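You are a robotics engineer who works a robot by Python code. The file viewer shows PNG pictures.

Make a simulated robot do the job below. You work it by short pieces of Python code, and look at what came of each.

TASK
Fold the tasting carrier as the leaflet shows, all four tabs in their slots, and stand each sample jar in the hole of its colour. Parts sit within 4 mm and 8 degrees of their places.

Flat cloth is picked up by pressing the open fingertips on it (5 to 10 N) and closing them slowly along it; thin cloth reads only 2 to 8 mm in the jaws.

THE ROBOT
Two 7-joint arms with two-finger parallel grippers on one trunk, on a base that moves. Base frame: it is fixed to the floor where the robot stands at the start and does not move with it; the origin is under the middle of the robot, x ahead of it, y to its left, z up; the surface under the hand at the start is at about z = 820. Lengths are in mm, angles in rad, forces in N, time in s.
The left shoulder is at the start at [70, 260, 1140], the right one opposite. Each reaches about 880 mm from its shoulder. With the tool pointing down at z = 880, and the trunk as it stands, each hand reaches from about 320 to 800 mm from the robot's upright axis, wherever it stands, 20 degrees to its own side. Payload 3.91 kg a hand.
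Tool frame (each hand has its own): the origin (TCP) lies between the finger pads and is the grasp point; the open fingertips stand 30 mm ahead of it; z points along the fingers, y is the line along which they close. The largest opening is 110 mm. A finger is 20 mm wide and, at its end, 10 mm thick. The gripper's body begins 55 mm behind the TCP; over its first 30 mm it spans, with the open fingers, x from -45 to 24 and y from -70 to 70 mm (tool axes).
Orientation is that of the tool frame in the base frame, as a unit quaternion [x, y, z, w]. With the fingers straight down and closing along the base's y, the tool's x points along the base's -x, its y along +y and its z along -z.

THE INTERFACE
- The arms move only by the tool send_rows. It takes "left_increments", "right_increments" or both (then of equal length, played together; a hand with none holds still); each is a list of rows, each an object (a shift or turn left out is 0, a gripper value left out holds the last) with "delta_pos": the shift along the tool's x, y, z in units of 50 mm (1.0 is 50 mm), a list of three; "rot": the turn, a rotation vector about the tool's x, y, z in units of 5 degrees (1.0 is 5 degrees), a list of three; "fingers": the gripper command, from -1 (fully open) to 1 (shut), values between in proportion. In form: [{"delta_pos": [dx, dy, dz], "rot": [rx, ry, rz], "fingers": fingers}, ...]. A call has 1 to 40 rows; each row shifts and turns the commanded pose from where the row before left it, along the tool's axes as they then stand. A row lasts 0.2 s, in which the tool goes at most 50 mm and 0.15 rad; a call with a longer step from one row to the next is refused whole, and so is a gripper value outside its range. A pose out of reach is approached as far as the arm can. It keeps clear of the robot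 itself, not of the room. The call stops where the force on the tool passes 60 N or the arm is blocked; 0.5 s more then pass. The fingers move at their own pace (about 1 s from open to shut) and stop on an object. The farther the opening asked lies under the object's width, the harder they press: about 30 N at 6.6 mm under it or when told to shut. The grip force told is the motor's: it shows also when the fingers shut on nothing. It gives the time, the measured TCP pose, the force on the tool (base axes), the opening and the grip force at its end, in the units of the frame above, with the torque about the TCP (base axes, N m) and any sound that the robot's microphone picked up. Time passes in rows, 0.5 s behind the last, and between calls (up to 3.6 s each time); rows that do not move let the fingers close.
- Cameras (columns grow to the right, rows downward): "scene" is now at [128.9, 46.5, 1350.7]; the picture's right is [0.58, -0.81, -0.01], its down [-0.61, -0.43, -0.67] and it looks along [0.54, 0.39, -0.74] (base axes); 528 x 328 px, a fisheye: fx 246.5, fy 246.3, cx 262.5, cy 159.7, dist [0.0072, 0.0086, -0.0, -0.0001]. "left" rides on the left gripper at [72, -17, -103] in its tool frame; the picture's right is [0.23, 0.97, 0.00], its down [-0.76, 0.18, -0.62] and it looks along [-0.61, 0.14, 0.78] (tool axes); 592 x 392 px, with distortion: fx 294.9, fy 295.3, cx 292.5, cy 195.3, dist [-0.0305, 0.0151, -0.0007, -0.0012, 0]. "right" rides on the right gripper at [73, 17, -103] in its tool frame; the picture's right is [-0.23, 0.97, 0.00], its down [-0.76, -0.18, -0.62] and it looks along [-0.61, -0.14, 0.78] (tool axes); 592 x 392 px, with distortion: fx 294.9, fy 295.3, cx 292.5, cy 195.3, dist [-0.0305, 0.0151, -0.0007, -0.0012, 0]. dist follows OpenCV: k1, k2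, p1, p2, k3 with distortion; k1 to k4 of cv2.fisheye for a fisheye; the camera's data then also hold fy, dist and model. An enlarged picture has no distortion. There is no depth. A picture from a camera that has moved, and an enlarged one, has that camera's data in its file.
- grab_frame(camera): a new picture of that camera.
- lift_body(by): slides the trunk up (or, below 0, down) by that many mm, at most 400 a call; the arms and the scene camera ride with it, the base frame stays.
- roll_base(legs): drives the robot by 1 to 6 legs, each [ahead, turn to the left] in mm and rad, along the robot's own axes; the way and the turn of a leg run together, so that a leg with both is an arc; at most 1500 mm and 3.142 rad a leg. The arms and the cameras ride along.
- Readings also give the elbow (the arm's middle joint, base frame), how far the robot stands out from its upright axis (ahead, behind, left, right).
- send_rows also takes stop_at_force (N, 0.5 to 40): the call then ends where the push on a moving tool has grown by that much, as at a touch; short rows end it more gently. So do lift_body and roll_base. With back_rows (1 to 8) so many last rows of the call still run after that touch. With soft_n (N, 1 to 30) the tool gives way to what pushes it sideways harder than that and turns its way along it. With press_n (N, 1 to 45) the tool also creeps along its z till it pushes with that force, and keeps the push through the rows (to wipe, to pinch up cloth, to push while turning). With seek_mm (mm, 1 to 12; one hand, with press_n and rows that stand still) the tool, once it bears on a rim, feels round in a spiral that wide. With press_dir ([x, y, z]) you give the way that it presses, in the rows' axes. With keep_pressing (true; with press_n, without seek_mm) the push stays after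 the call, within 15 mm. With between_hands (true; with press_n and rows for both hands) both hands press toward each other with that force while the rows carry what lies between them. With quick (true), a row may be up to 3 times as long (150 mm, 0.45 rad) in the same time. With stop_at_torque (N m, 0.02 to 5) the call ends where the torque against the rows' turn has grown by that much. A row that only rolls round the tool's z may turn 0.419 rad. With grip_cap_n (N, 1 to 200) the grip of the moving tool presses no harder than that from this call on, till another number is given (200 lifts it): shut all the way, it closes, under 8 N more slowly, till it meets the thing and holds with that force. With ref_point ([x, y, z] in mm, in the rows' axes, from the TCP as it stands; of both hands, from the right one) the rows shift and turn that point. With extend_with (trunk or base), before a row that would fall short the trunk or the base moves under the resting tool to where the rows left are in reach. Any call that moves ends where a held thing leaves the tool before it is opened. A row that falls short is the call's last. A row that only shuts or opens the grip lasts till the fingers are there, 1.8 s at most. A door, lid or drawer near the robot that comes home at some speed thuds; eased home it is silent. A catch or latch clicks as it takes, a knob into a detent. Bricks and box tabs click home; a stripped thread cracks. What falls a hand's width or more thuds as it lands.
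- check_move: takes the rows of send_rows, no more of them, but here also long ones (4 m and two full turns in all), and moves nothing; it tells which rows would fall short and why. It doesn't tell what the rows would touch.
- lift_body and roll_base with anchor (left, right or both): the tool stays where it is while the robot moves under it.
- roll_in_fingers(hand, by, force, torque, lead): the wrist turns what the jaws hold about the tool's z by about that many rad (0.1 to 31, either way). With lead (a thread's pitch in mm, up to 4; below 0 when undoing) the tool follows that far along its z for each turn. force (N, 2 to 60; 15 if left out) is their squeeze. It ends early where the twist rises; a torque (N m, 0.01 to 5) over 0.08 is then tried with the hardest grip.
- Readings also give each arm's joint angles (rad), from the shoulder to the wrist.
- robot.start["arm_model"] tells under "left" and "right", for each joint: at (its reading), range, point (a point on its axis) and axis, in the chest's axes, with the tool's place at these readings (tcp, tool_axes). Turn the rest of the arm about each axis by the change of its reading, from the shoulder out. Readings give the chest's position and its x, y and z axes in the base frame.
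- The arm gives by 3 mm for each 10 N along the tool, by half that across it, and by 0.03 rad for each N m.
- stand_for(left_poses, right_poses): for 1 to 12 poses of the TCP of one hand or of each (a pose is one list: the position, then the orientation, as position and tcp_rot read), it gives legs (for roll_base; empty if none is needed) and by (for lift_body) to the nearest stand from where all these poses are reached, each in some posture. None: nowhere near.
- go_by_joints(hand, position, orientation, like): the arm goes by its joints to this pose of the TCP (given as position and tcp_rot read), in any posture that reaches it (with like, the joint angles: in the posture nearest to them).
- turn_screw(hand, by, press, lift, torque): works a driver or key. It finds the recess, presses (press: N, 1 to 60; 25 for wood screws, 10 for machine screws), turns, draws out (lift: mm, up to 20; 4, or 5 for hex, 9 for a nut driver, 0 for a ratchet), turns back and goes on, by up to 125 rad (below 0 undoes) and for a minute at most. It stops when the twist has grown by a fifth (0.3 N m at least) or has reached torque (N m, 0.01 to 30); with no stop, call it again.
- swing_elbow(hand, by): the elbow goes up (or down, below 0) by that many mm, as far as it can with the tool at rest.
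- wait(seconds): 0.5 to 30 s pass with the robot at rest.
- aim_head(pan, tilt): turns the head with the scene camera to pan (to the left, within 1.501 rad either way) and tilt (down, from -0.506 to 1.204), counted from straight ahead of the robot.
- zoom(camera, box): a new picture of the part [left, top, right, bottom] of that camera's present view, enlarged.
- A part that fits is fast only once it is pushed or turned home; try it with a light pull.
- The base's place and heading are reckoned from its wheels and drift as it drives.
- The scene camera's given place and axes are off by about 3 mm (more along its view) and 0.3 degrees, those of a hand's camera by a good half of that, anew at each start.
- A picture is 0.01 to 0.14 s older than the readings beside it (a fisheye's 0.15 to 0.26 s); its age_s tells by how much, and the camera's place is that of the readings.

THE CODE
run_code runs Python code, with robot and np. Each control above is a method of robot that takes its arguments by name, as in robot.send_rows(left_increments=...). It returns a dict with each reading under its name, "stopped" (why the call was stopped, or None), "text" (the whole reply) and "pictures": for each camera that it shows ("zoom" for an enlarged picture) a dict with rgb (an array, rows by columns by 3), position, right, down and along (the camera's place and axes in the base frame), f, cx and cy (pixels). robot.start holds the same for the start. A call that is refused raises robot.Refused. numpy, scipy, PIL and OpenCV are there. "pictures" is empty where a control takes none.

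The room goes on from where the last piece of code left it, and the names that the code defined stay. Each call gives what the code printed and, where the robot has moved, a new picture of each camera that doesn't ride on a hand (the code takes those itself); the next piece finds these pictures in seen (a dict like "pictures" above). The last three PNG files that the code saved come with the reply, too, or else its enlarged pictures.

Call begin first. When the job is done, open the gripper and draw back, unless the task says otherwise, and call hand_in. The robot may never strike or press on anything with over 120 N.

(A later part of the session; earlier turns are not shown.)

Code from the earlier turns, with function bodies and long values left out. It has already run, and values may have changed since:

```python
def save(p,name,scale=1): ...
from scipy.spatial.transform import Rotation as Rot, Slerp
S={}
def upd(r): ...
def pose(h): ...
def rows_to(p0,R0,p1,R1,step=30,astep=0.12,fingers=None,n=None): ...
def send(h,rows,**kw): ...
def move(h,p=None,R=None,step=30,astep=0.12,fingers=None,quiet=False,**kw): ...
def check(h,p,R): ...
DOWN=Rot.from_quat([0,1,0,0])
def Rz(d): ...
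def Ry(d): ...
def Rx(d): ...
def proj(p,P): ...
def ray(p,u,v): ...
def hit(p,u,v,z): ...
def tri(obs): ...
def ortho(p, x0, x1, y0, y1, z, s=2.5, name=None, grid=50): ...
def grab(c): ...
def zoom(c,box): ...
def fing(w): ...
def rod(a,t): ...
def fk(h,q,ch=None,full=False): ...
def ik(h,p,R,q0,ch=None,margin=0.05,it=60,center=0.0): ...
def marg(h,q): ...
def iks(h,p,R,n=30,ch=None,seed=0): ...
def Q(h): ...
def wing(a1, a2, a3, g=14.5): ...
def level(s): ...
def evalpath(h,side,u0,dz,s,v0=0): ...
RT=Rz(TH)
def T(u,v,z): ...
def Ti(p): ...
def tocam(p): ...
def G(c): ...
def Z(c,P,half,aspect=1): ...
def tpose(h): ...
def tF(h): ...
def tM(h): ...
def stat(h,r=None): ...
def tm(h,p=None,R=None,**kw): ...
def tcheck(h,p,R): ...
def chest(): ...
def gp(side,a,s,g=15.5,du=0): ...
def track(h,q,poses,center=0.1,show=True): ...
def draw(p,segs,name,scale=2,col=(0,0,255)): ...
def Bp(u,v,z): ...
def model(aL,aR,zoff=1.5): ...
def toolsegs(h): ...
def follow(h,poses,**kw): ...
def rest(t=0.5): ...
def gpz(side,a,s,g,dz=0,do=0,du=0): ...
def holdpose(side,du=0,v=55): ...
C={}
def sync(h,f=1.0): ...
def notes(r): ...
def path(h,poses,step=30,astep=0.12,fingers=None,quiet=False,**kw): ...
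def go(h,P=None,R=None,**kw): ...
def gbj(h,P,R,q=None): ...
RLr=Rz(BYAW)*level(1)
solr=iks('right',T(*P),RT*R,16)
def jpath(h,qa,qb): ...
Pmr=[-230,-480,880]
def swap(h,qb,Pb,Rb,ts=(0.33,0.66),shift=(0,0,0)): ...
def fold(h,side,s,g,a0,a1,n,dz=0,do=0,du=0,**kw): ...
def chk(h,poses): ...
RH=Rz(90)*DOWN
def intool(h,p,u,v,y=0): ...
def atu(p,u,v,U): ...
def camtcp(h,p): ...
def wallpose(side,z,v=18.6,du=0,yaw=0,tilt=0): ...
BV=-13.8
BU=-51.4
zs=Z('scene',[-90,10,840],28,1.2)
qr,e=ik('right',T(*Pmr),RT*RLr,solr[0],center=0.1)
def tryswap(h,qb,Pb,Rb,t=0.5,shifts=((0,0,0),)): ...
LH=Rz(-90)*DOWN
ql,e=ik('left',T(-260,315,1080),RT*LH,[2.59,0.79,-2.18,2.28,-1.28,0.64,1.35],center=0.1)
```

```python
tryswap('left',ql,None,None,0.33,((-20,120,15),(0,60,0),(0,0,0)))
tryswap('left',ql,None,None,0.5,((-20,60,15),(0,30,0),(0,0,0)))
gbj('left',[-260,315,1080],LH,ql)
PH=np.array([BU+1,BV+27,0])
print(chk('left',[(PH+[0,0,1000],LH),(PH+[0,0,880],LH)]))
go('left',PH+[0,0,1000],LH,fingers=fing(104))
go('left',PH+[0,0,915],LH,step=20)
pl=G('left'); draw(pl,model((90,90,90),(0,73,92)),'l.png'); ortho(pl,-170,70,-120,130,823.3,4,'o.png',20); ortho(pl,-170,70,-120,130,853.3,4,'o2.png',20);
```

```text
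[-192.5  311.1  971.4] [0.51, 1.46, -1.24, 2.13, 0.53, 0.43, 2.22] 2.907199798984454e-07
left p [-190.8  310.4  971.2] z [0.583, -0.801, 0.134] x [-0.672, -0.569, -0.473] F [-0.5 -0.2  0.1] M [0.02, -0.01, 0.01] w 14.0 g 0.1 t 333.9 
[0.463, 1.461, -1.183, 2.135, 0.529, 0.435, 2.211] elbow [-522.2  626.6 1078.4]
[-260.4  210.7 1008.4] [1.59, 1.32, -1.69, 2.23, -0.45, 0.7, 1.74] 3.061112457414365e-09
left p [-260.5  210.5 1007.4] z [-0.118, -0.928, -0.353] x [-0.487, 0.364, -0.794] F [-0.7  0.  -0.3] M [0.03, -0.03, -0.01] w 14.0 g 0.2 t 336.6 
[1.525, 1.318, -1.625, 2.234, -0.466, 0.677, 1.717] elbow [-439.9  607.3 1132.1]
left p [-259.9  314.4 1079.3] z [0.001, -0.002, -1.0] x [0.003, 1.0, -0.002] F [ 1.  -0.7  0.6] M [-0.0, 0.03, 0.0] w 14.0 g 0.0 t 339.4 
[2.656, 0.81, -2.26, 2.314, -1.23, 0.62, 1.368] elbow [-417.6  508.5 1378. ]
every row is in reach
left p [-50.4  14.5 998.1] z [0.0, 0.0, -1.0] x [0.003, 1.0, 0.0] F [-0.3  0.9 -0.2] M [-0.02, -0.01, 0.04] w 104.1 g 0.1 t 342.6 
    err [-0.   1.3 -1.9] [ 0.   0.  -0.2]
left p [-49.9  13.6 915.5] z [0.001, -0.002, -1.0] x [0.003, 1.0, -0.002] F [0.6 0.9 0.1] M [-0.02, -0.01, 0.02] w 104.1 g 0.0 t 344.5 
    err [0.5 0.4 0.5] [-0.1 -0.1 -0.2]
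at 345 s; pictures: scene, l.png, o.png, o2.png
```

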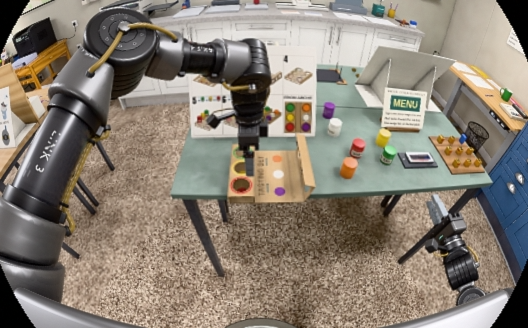

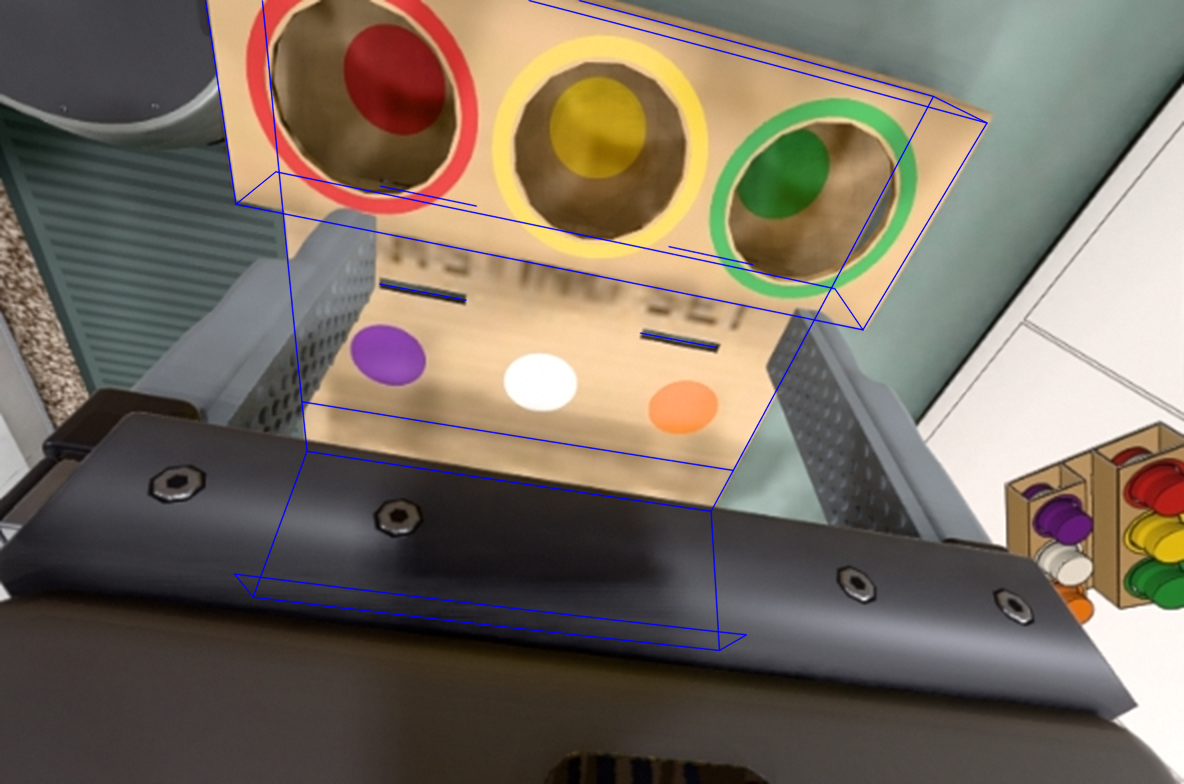

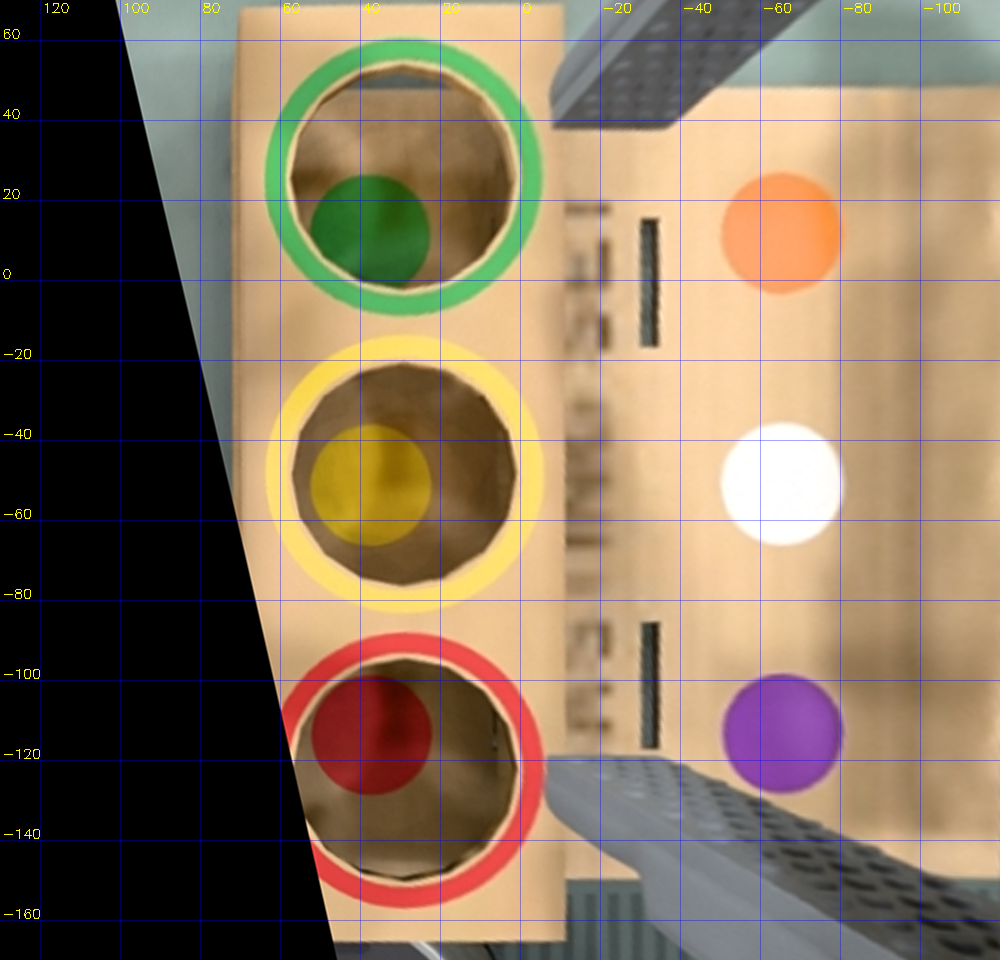

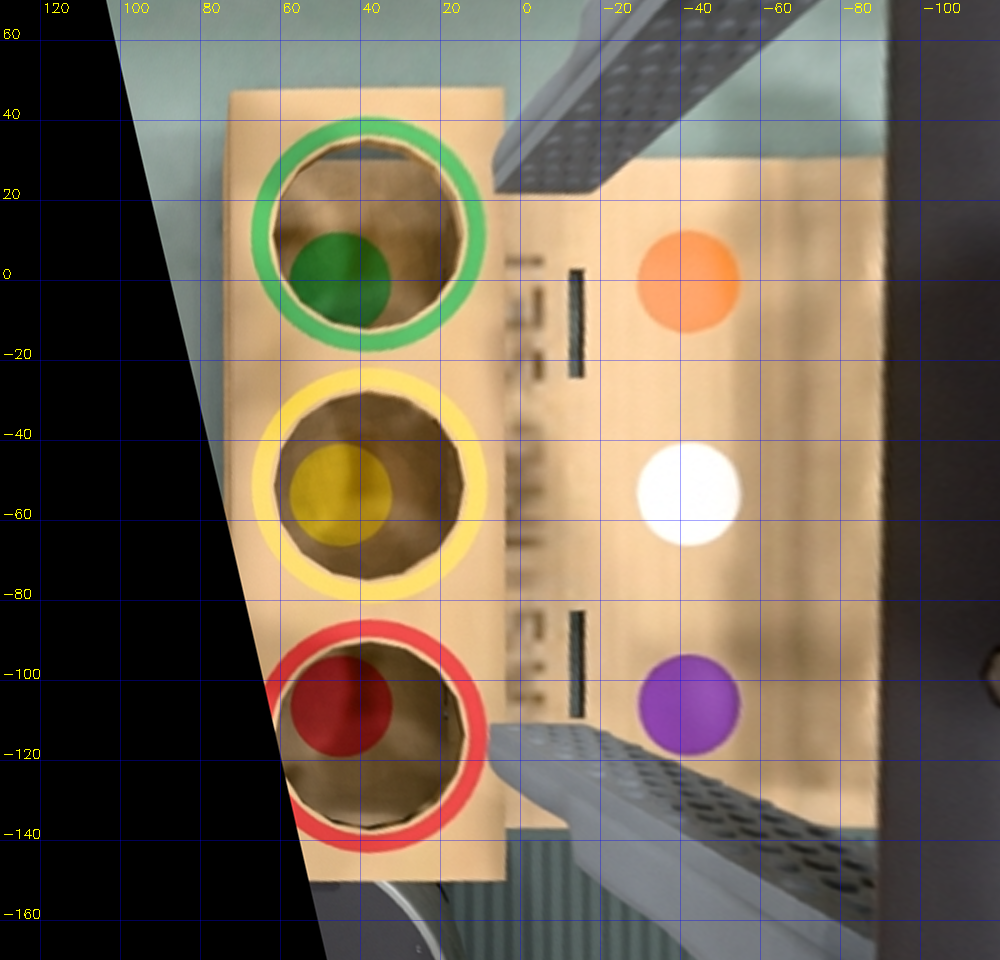

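```python
BU,BV,BYAW=-51.2,-13.9,0.15
go('left',PH+[0,0,893],LH,step=8,stop_at_force=4)
go('left',PH+[0,0,878],LH,step=1.5,stop_at_force=3)
r=upd(robot.send_rows(left_increments=[{}]*5,press_n=9,keep_pressing=True)); notes(r); stat('left'); sync('left')
aR=(0,72,93); gR=14.5
P,R=gp(-1,aR,-1,gR,du=-50)
poses=[([-225,-250,890],level(1)),(P,R)]
print(chk('right',poses+[gp(-1,aR,-1,gR)]+[gp(-1,a,-1,gR) for a in((30,73,92),(60,70,90),(90,60,90),(115,42,94),(90,80,90),(90,90,90))]))
path('right',poses); print(Q('right').tolist())
pr=Z('right',tpose('right')[0]+[50,0,0],80); draw(pr,model((90,90,90),aR,0)+toolsegs('right'),'r.png')
pl=G('left'); draw(pl,model((90,90,90),aR),'l.png')
```

```text
left p [-49.9  15.1 893. ] z [0.0, 0.0, -1.0] x [0.001, 1.0, 0.0] F [0.4 0.9 0.3] M [-0.02, 0.01, 0.02] w 104.1 g 0.1 t 345.8 
    err [0.5 1.9 0. ] [ 0.   0.  -0.1]
left p [-50.3  13.6 882.7] z [0.0, 0.0, -1.0] x [0.001, 1.0, 0.0] F [0.1 0.8 1.5] M [0.02, 0.05, -0.01] w 104.1 g 0.0 t 348.2 STOP stopped in row 9 (left hand): the force on the tool changed by as much as was asked; the c
    err [0. 0. 0.] [0. 0. 0.]
left p [-50.3  13.6 882.6] z [0.0, 0.0, -1.0] x [0.001, 1.0, 0.0] F [0.5 0.7 8.8] M [0.03, 0.13, -0.01] w 104.1 g 0.0 t 349.4 
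every row is in reach
right p [-207.6 -135.4  887.9] z [1.0, 0.005, 0.001] x [-0.005, 0.966, 0.26] F [-0.2 -0.2 -0.8] M [-0.0, -0.01, -0.02] w 19.8 g 0.0 t 353.0 
    err [-1.3 -0.5 -0.8] [ 0.1 -0.1  0.1]
[-0.297, -0.054, -0.648, 2.323, 0.623, -0.328, 1.34]
at 353 s; pictures: scene, r.png, l.png
```

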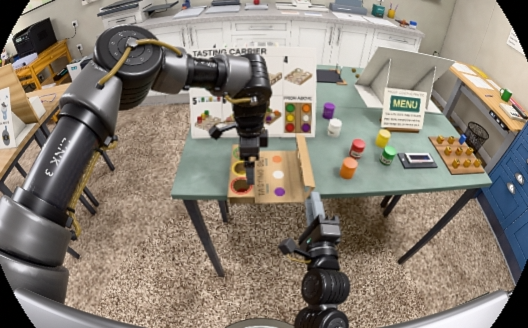

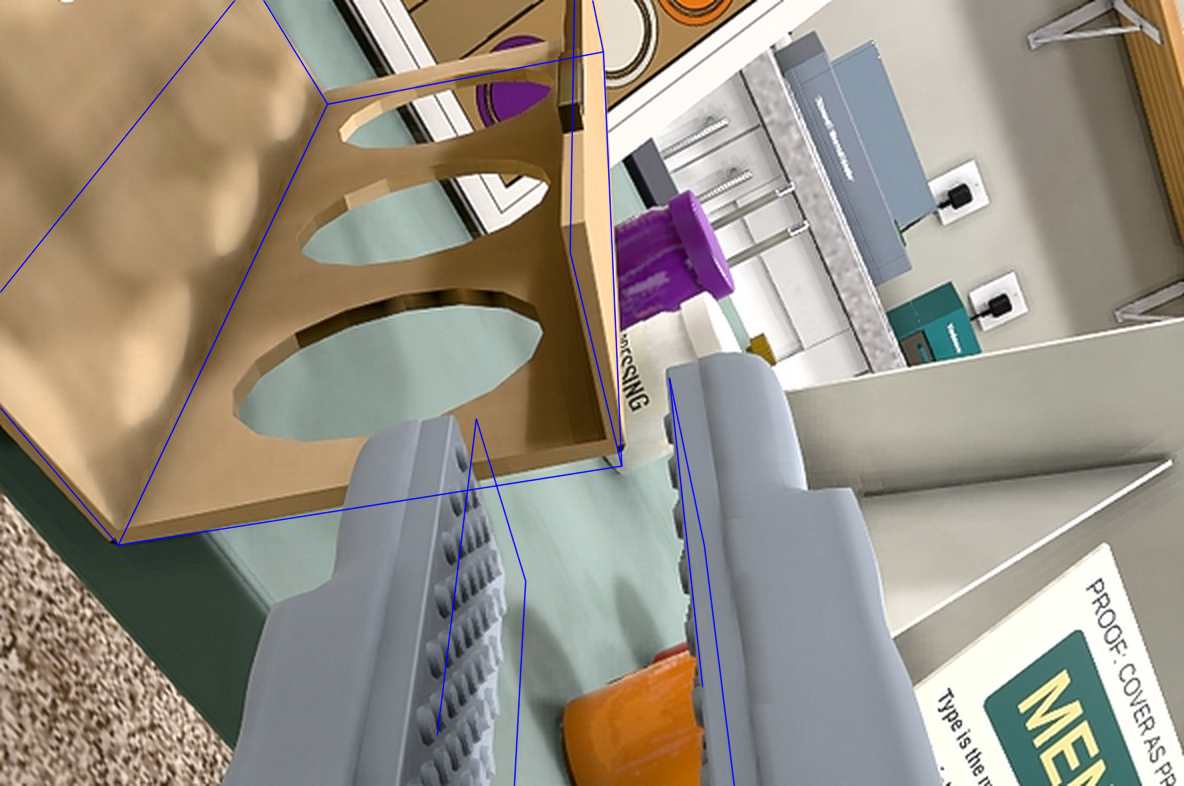

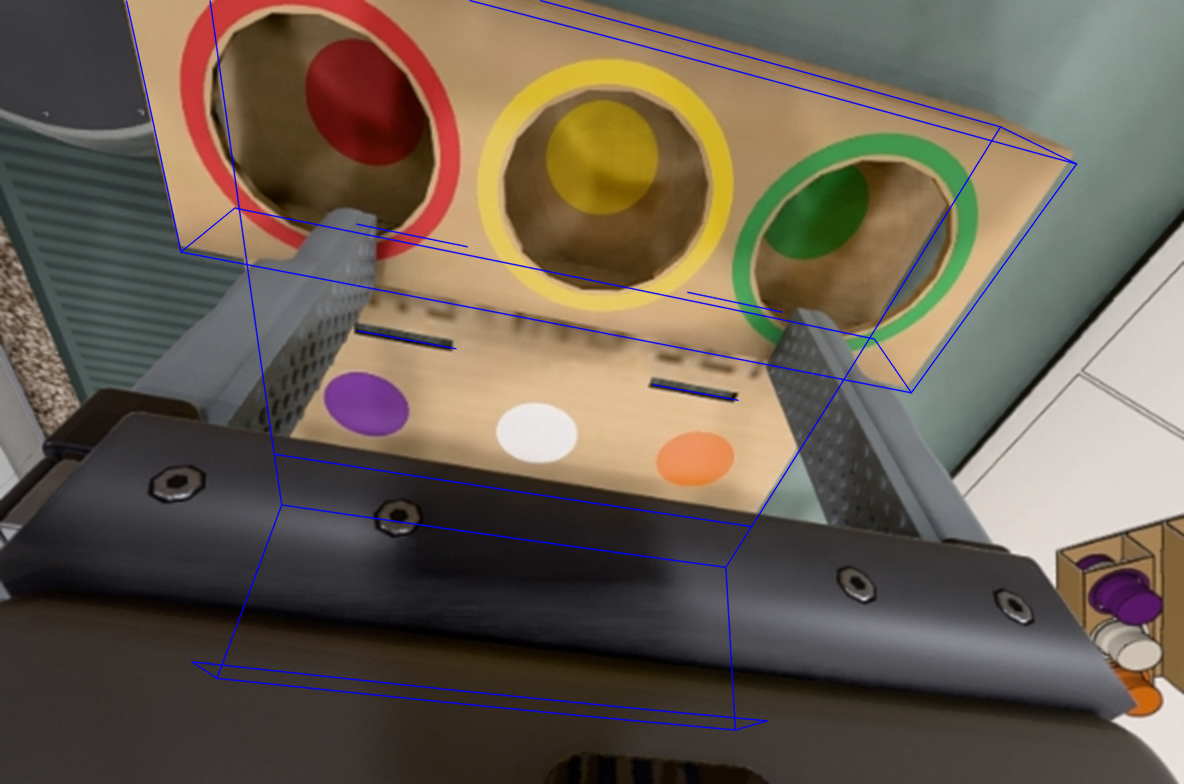

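```python
aR=(0,73.7,92)
P,R=gpz(-1,aR,-1,gR,dz=-0.3); go('right',P,R,step=4,stop_at_force=3)
assert not S['stopped']
send('right',[{'fingers':fing(10)}]); send('right',[{'fingers':1}]); rest(); stat('right')
pr=Z('right',tpose('right')[0]+[20,0,0],60); draw(pr,toolsegs('right'),'r.png')
zs=Z('scene',[-130,-130,880],28); draw(zs,[],'z.png')
```

```text
right p [-176.1 -135.8  889. ] z [1.0, 0.005, 0.002] x [-0.005, 0.969, 0.248] F [ 0.7  0.3 -0.3] M [-0.01, 0.02, -0.02] w 19.8 g 0.1 t 355.5 STOP stopped in row 10 (right hand): the force on the tool changed by as much as was asked; the
    err [0. 0. 0.] [0. 0. 0.]
Traceback (most recent call last):
  File "code66", line 4, in <module>
    assert not S['stopped']
           ^^^^^^^^^^^^^^^^
AssertionError
at 356 s; pictures: scene
```

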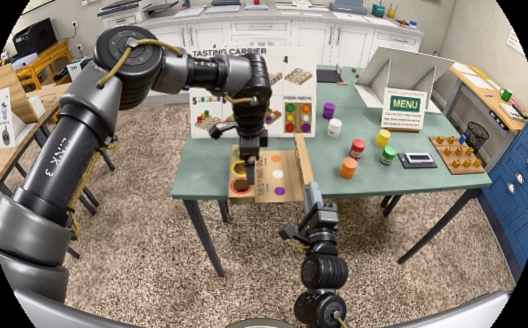

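```python
pr=Z('right',tpose('right')[0]+[25,0,0],70); draw(pr,model((90,90,90),aR,0)+toolsegs('right'),'r.png')
zs=Z('scene',[-140,-130,880],24); draw(zs,[],'z.png')
pl=G('left'); draw(pl,model((90,90,90),aR),'l.png')
```

```text
at 356 s; pictures: r.png, z.png, l.png
```

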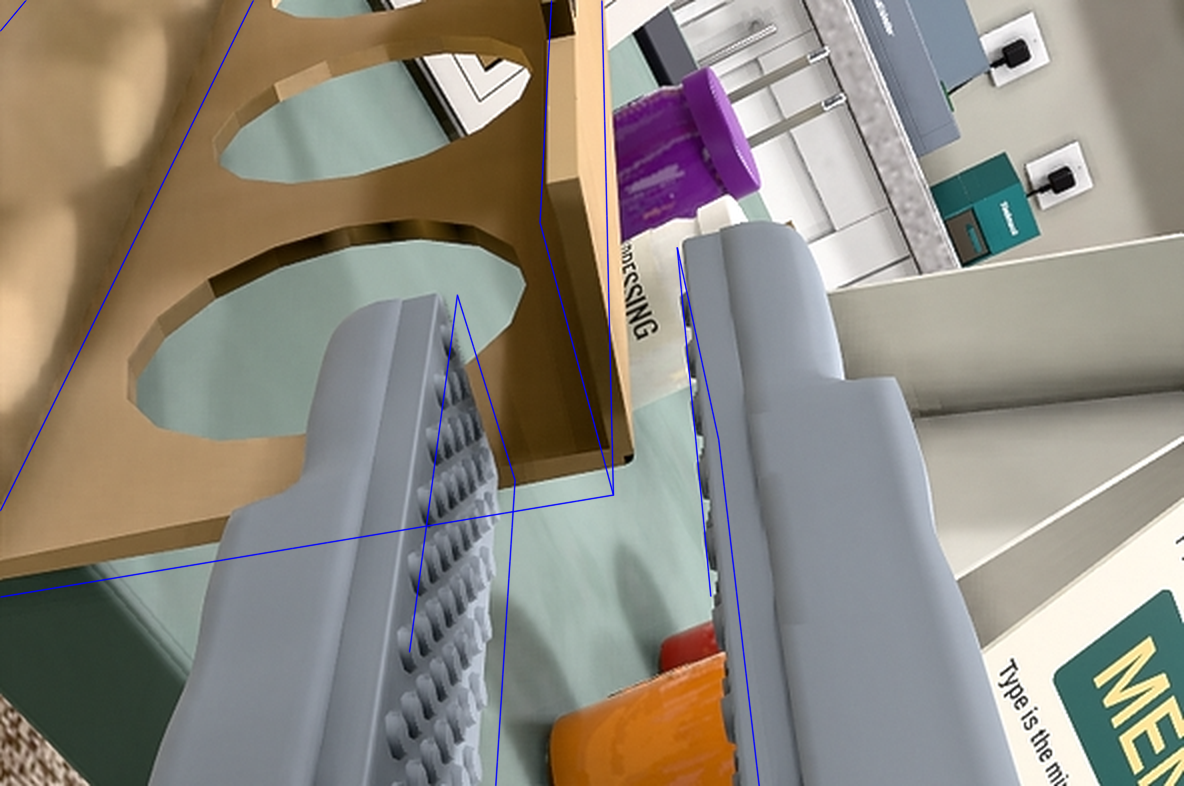

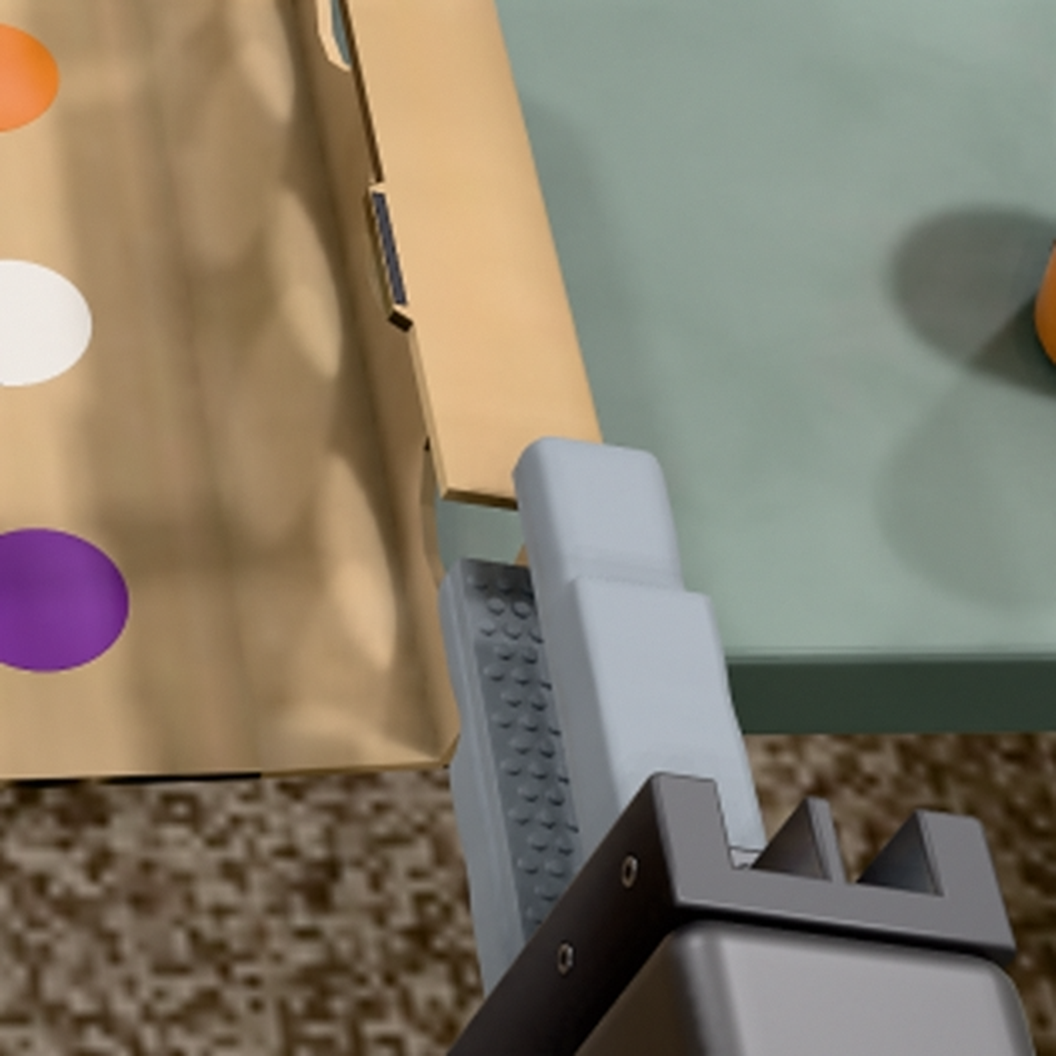

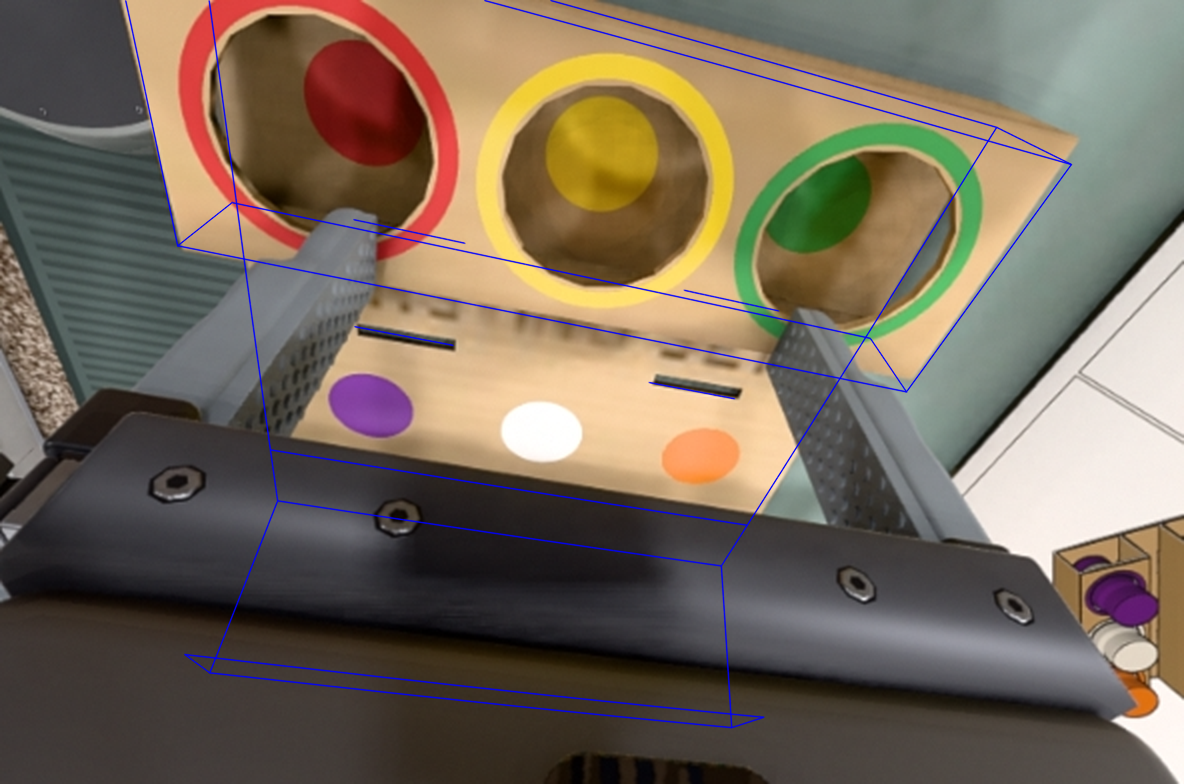

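```python
p,R=C['right']; go('right',p+[-14,0,0],R,step=5)
MOUNT={}
def mount(h):
    s=1 if h=='left' else -1
    a=np.array([-.6065,.1427*s,.7822]); r=np.array([.2278*s,.9737,0]); r/=np.linalg.norm(r); a-=r*(a@r); a/=np.linalg.norm(a)
    return np.array([72,-17,-103.]) if h=='left' else np.array([73,17,-103.]),r,np.cross(a,r),a
def refit(p,h,P,R):
    q=dict(p); o,r,d,a=mount(h); q['position']=P+R.apply(o); q['right']=R.apply(r); q['down']=R.apply(d); q['along']=R.apply(a); return q
obs=[];errs=[]
p0,R0=C['right']
for d in ([0,0,0],[0,12,0],[0,12,8],[-6,0,8],[0,0,0]):
    go('right',p0+d,R0,quiet=True); errs.append(tpose('right')[0]-C['right'][0]); pz=Z('right',[-148,-128,885],75); errs.append(camtcp('right',pz)-C['right'][0]); obs.append((pz,C['right']))
errs=np.array(errs); print(errs.mean(0),errs.std(0)); b=errs.mean(0); C['right']=(C['right'][0]+b,R0)
obs=[refit(pz,'right',c[0]+b,c[1]) for pz,c in obs]
draw(obs[0],[],'r1.png'); draw(obs[2],[],'r2.png')
pl=G('left'); ortho(pl,-170,70,-120,130,823.3,4,'o.png',20); stat('left'); print(camtcp('left',pl))
```

```text
right p [-190.8 -135.9  887.6] z [1.0, 0.005, 0.002] x [-0.005, 0.968, 0.25] F [-0.5 -0.2 -0.1] M [-0.02, -0.06, 0.0] w 19.8 g 0.0 t 356.6 
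    err [-0.7 -0.1 -1.4] [ 0.1 -0.   0. ]
[-0.6 -0.  -2.3] [0.6 0.5 0.7]
left p [-50.   13.6 882.6] z [0.0, 0.0, -1.0] x [-0.004, 1.0, 0.0] F [ 0.9 -0.9  8.3] M [0.01, 0.18, 0.12] w 104.0 g 0.1 t 359.4 
[-50.2  13.  883.1]
at 359 s; pictures: scene, r1.png, r2.png, o.png
```

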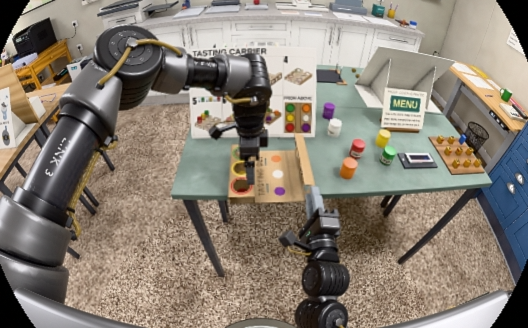

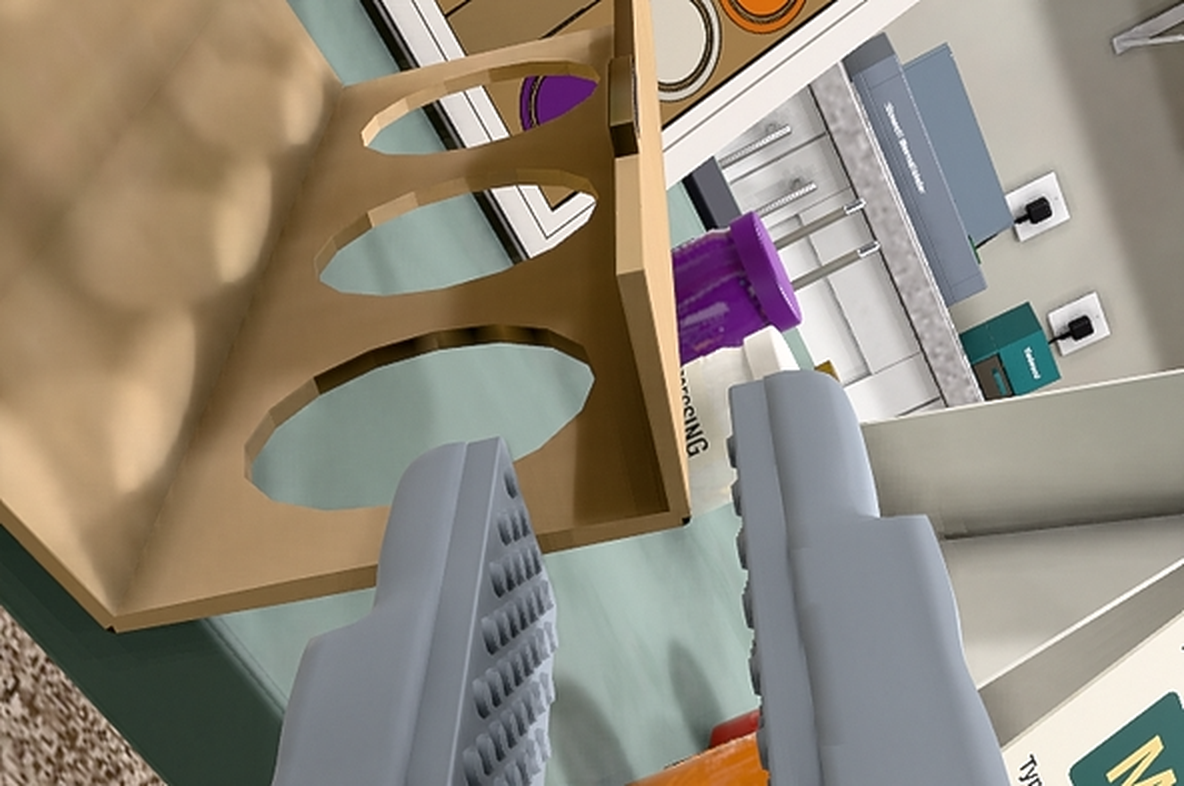

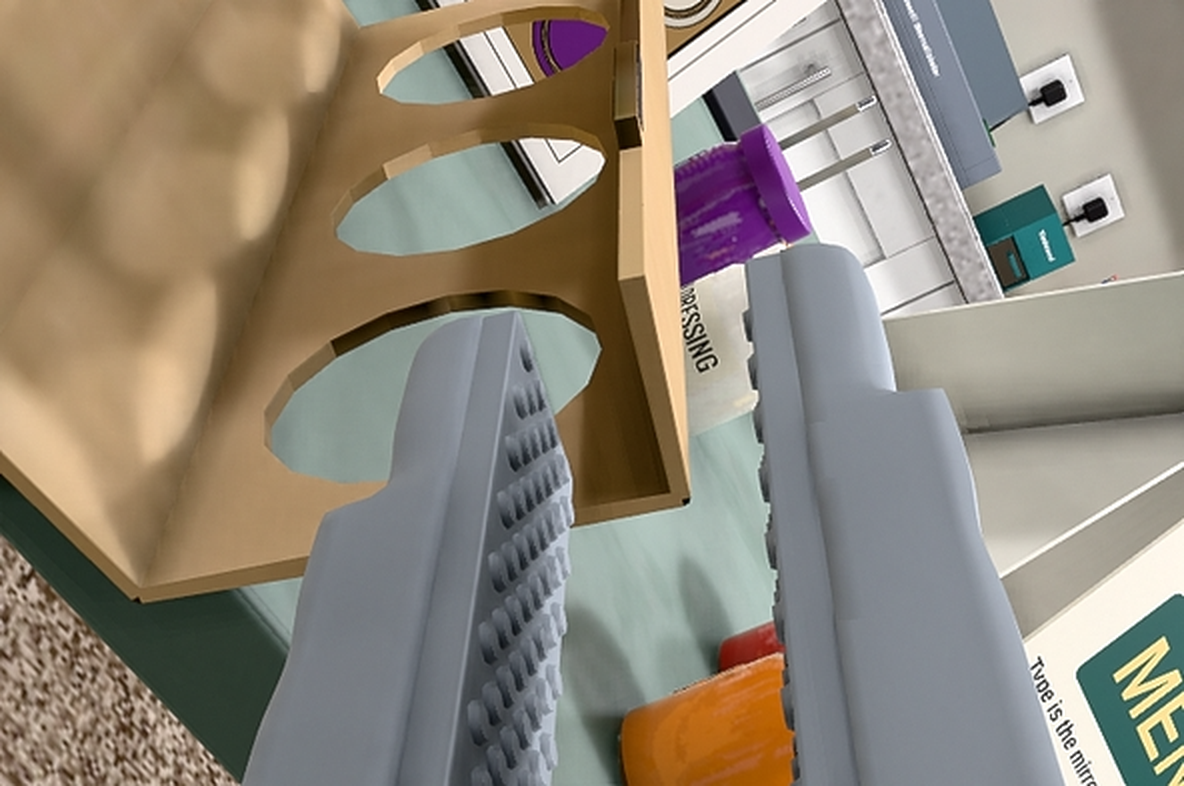

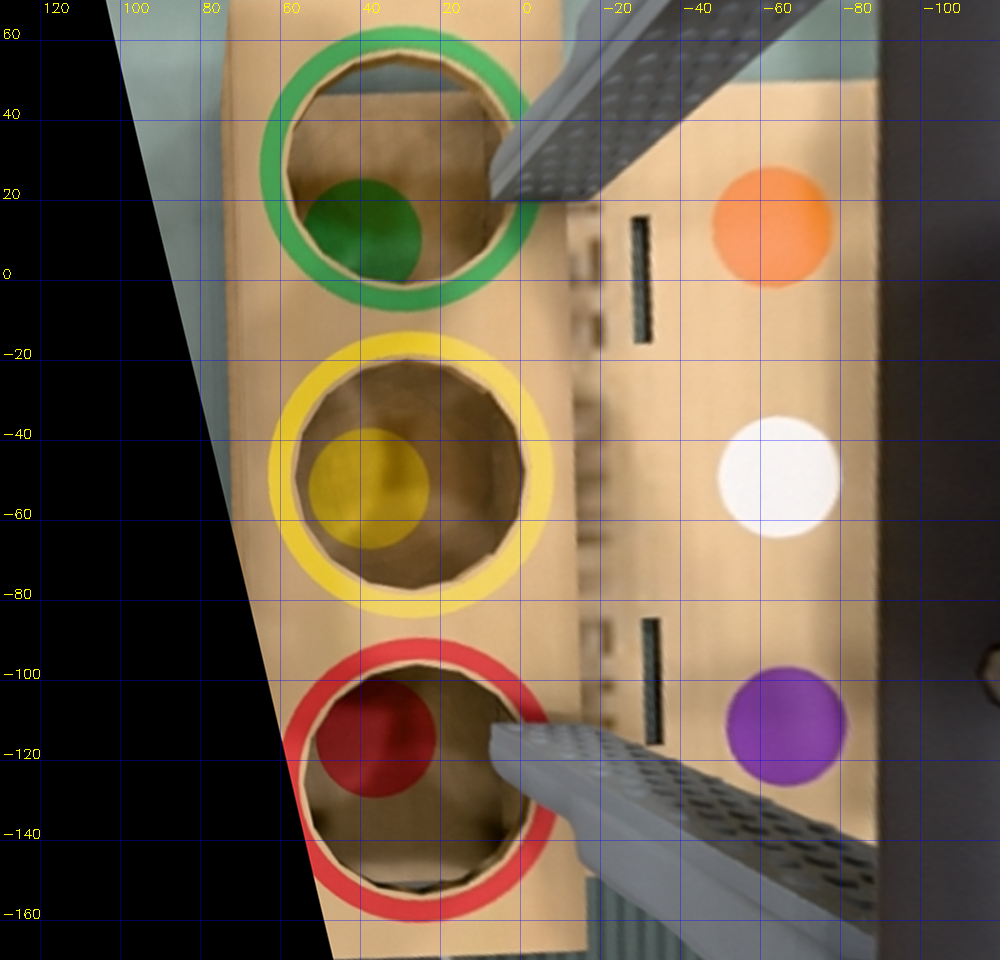

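```python
BU,BV,BYAW=-50.6,-13.6,1.65
def Bi(p): return Rz(-BYAW).apply(np.array(p)-[BU,BV,0])
def front(p,u,v,U=-98.5):
    o,d=ray(p,u,v); o=Bi(o); d=Rz(-BYAW).apply(d); return o+d*(U-o[0])/d[0]
for nm,a,b in (('c2',(115,622),(140,592)),('c3',(679,516),(679,497)),('free',(628,272),(631,278))):
    print(nm,front(obs[0],a[0]/2,a[1]/2),front(obs[2],b[0]/2,b[1]/2),Bi(tri([(obs[0],a[0]/2,a[1]/2),(obs[2],b[0]/2,b[1]/2)])[0]))
print('finger tips',intool('right',refit(obs[0],'right',*tpose('right')),498/2,437/2,-10.6),intool('right',refit(obs[0],'right',*tpose('right')),729/2,385/2,10.6))
print(Bi(C['right'][0]))
P,R=tpose('right'); q=refit(obs[0],'right',P,R)
for x,y in((10,10.7),(10,-10.7),(-10,10.7),(-10,-10.7)): print(x,y,proj(q,P+R.apply([x,y,30]))*2)
```

```text
c2 [ -98.5 -112.   822.9] [ -98.5 -111.5  823. ] [ -92.2 -114.7  818.5]
c3 [ -98.5 -129.9  886.5] [ -98.5 -129.6  886.6] [ -95.1 -131.8  885.7]
free [ -98.5 -102.8  894.4] [ -98.5 -102.6  894.7] [ -95.1 -104.1  893.9]
finger tips [ 11.5 -10.6  27.7] [ 2.9 10.6 46.7]
[-143.6 -118.1  886.7]
10 10.7 [723.9 393.1]
10 -10.7 [503.2 440.6]
-10 10.7 [762.1 572. ]
-10 -10.7 [557.6 612.5]
at 359 s; pictures: none, as the robot has not moved
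```

```python
R=Rz(BYAW)*Rx(-163.5)*level(-1)
go('right',Bp(-143,-115.8,890.5),R,fingers=fing(14))
go('right',Bp(-133,-115.8,890.5),R,step=2)
pr=Z('right',tpose('right')[0]+[25,0,0],60); draw(pr,[],'r1.png')
go('right',Bp(-105.5,-115.8,890.5),R,step=2,stop_at_force=2)
pr=Z('right',tpose('right')[0]+[20,0,0],60); draw(pr,[],'r2.png')
```

```text
right p [-190.2 -133.8  891.7] z [1.0, 0.024, -0.007] x [-0.021, 0.958, 0.285] F [-0.8  0.3 -0.5] M [0.01, -0.01, 0.01] w 13.8 g 0.1 t 360.1 
    err [ 0.  -0.4  1.2] [ 0.1  0.4 -0.3]
right p [-178.3 -132.9  892.2] z [1.0, 0.024, -0.007] x [-0.021, 0.958, 0.285] F [0.2 0.9 0.1] M [0.01, 0.02, -0.01] w 13.8 g 0.1 t 361.7 
    err [1.9 0.3 1.7] [ 0.1  0.4 -0.3]
right p [-151.3 -130.3  891.7] z [1.0, 0.024, -0.007] x [-0.021, 0.958, 0.285] F [-0.2  0.6 -0.5] M [0.0, 0.01, -0.01] w 13.8 g 0.0 t 365.1 
    err [1.4 2.  1.2] [ 0.1  0.4 -0.3]
at 365 s; pictures: scene, r1.png, r2.png
```

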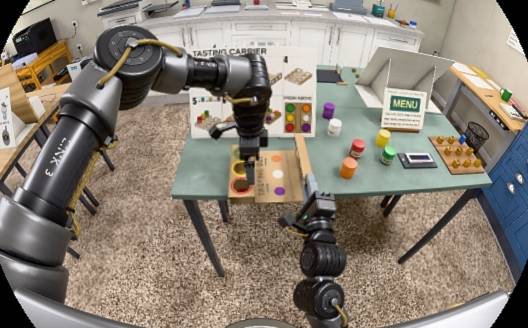

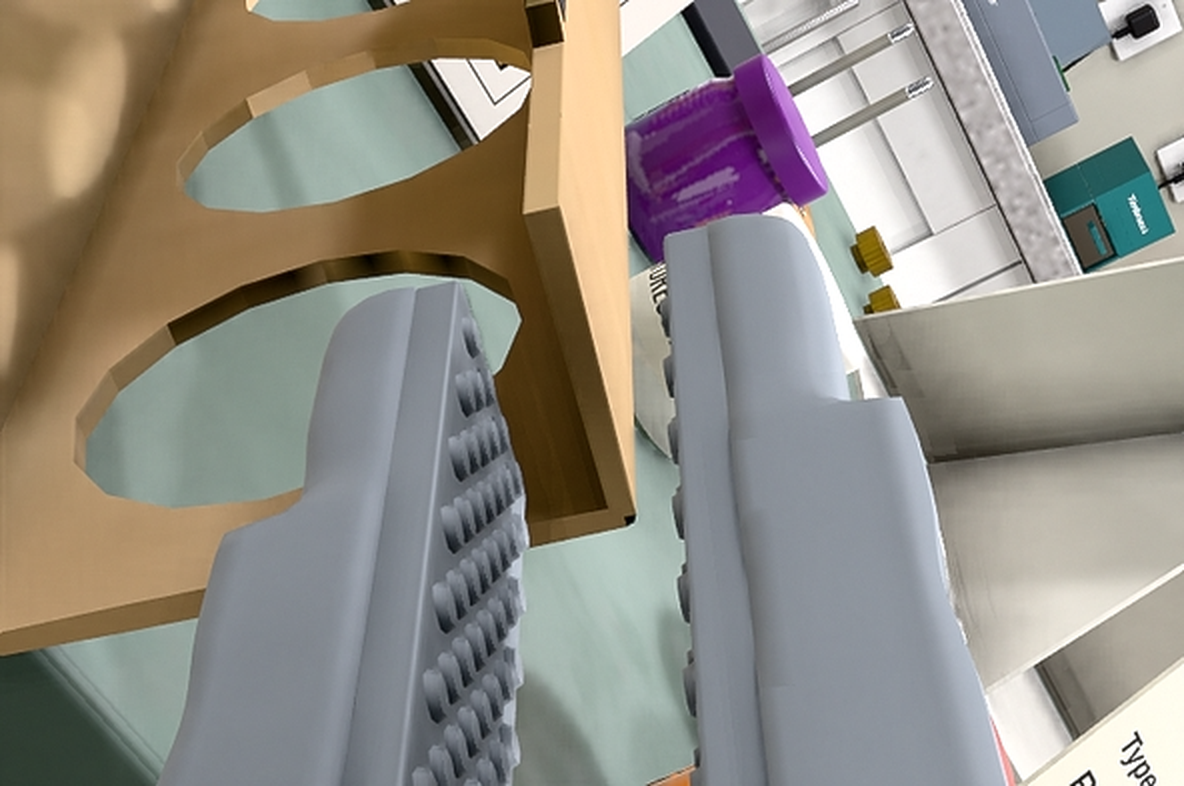

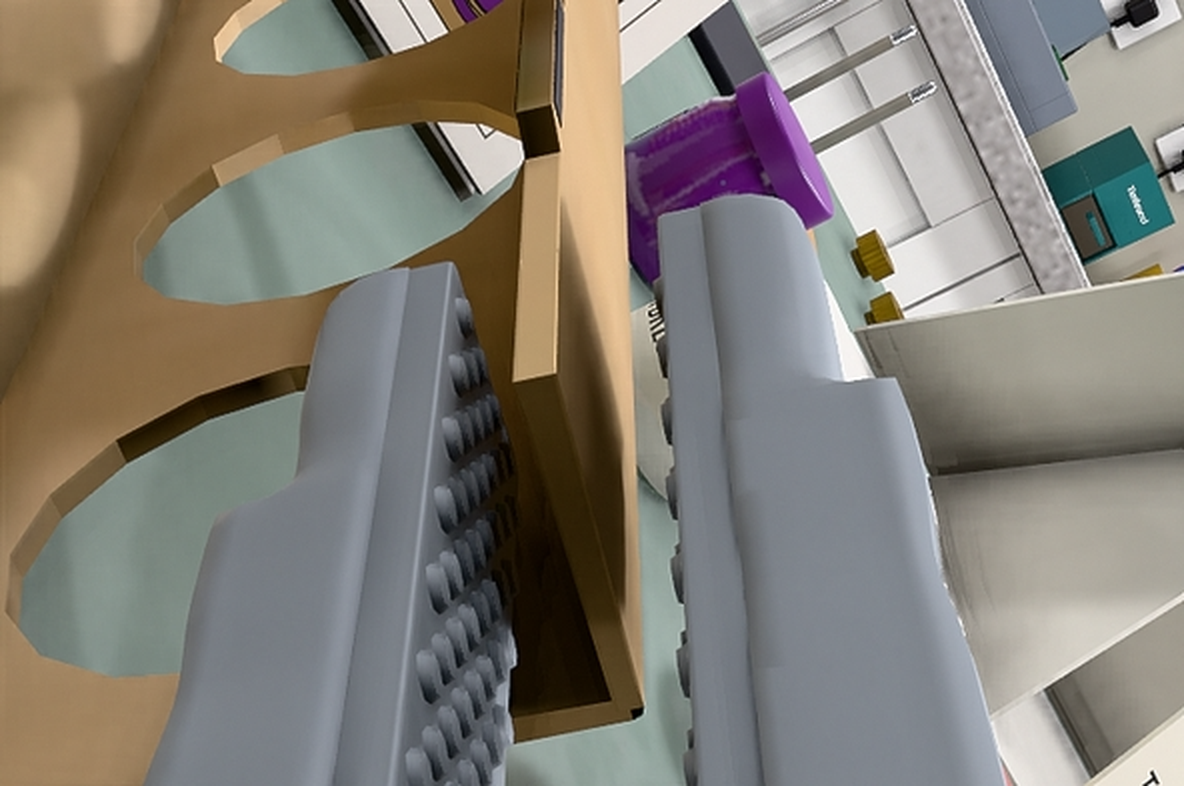

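```python
def toolz(h,p,u,v,zt):
    q=refit(p,h,np.zeros(3),Rot.identity()); o,d=ray(q,u,v); return o+d*(zt-o[2])/d[2]
print(toolz('right',pr,535/2,376/2,6),toolz('right',pr,630/2,705/2,6))
p,R=C['right']; go('right',p+R.apply([0,-0.7,0]),R)
send('right',[{'fingers':1}]); rest(); stat('right'); stat('left')
pr=Z('right',tpose('right')[0]+[20,0,0],60); draw(pr,[],'r2.png')
zs=Z('scene',[-140,-130,880],24); draw(zs,[],'z.png')
```

```text
[12.7 -0.2  6. ] [-15.6  -0.1   6. ]
right p [-151.2 -130.3  891.7] z [1.0, 0.022, -0.007] x [-0.019, 0.959, 0.283] F [-0.1 -0.7  0.2] M [0.03, -0.01, 0.0] w 13.8 g 0.0 t 365.3 
    err [1.5 1.9 1.9] [-0.1  0.4 -0.4]
right p [-150.7 -130.8  890.3] z [1.0, 0.022, -0.002] x [-0.02, 0.958, 0.286] F [-0.8 -0.1  0.1] M [0.06, -0.04, 0.05] w 1.9 g 30.0 t 366.8 
left p [-50.   13.6 882.6] z [0.0, 0.0, -1.0] x [-0.004, 1.0, 0.0] F [ 0.6 -0.1  8.2] M [-0.01, 0.12, 0.1] w 104.0 g 0.0 t 366.8
at 367 s; pictures: scene, r2.png, z.png
```

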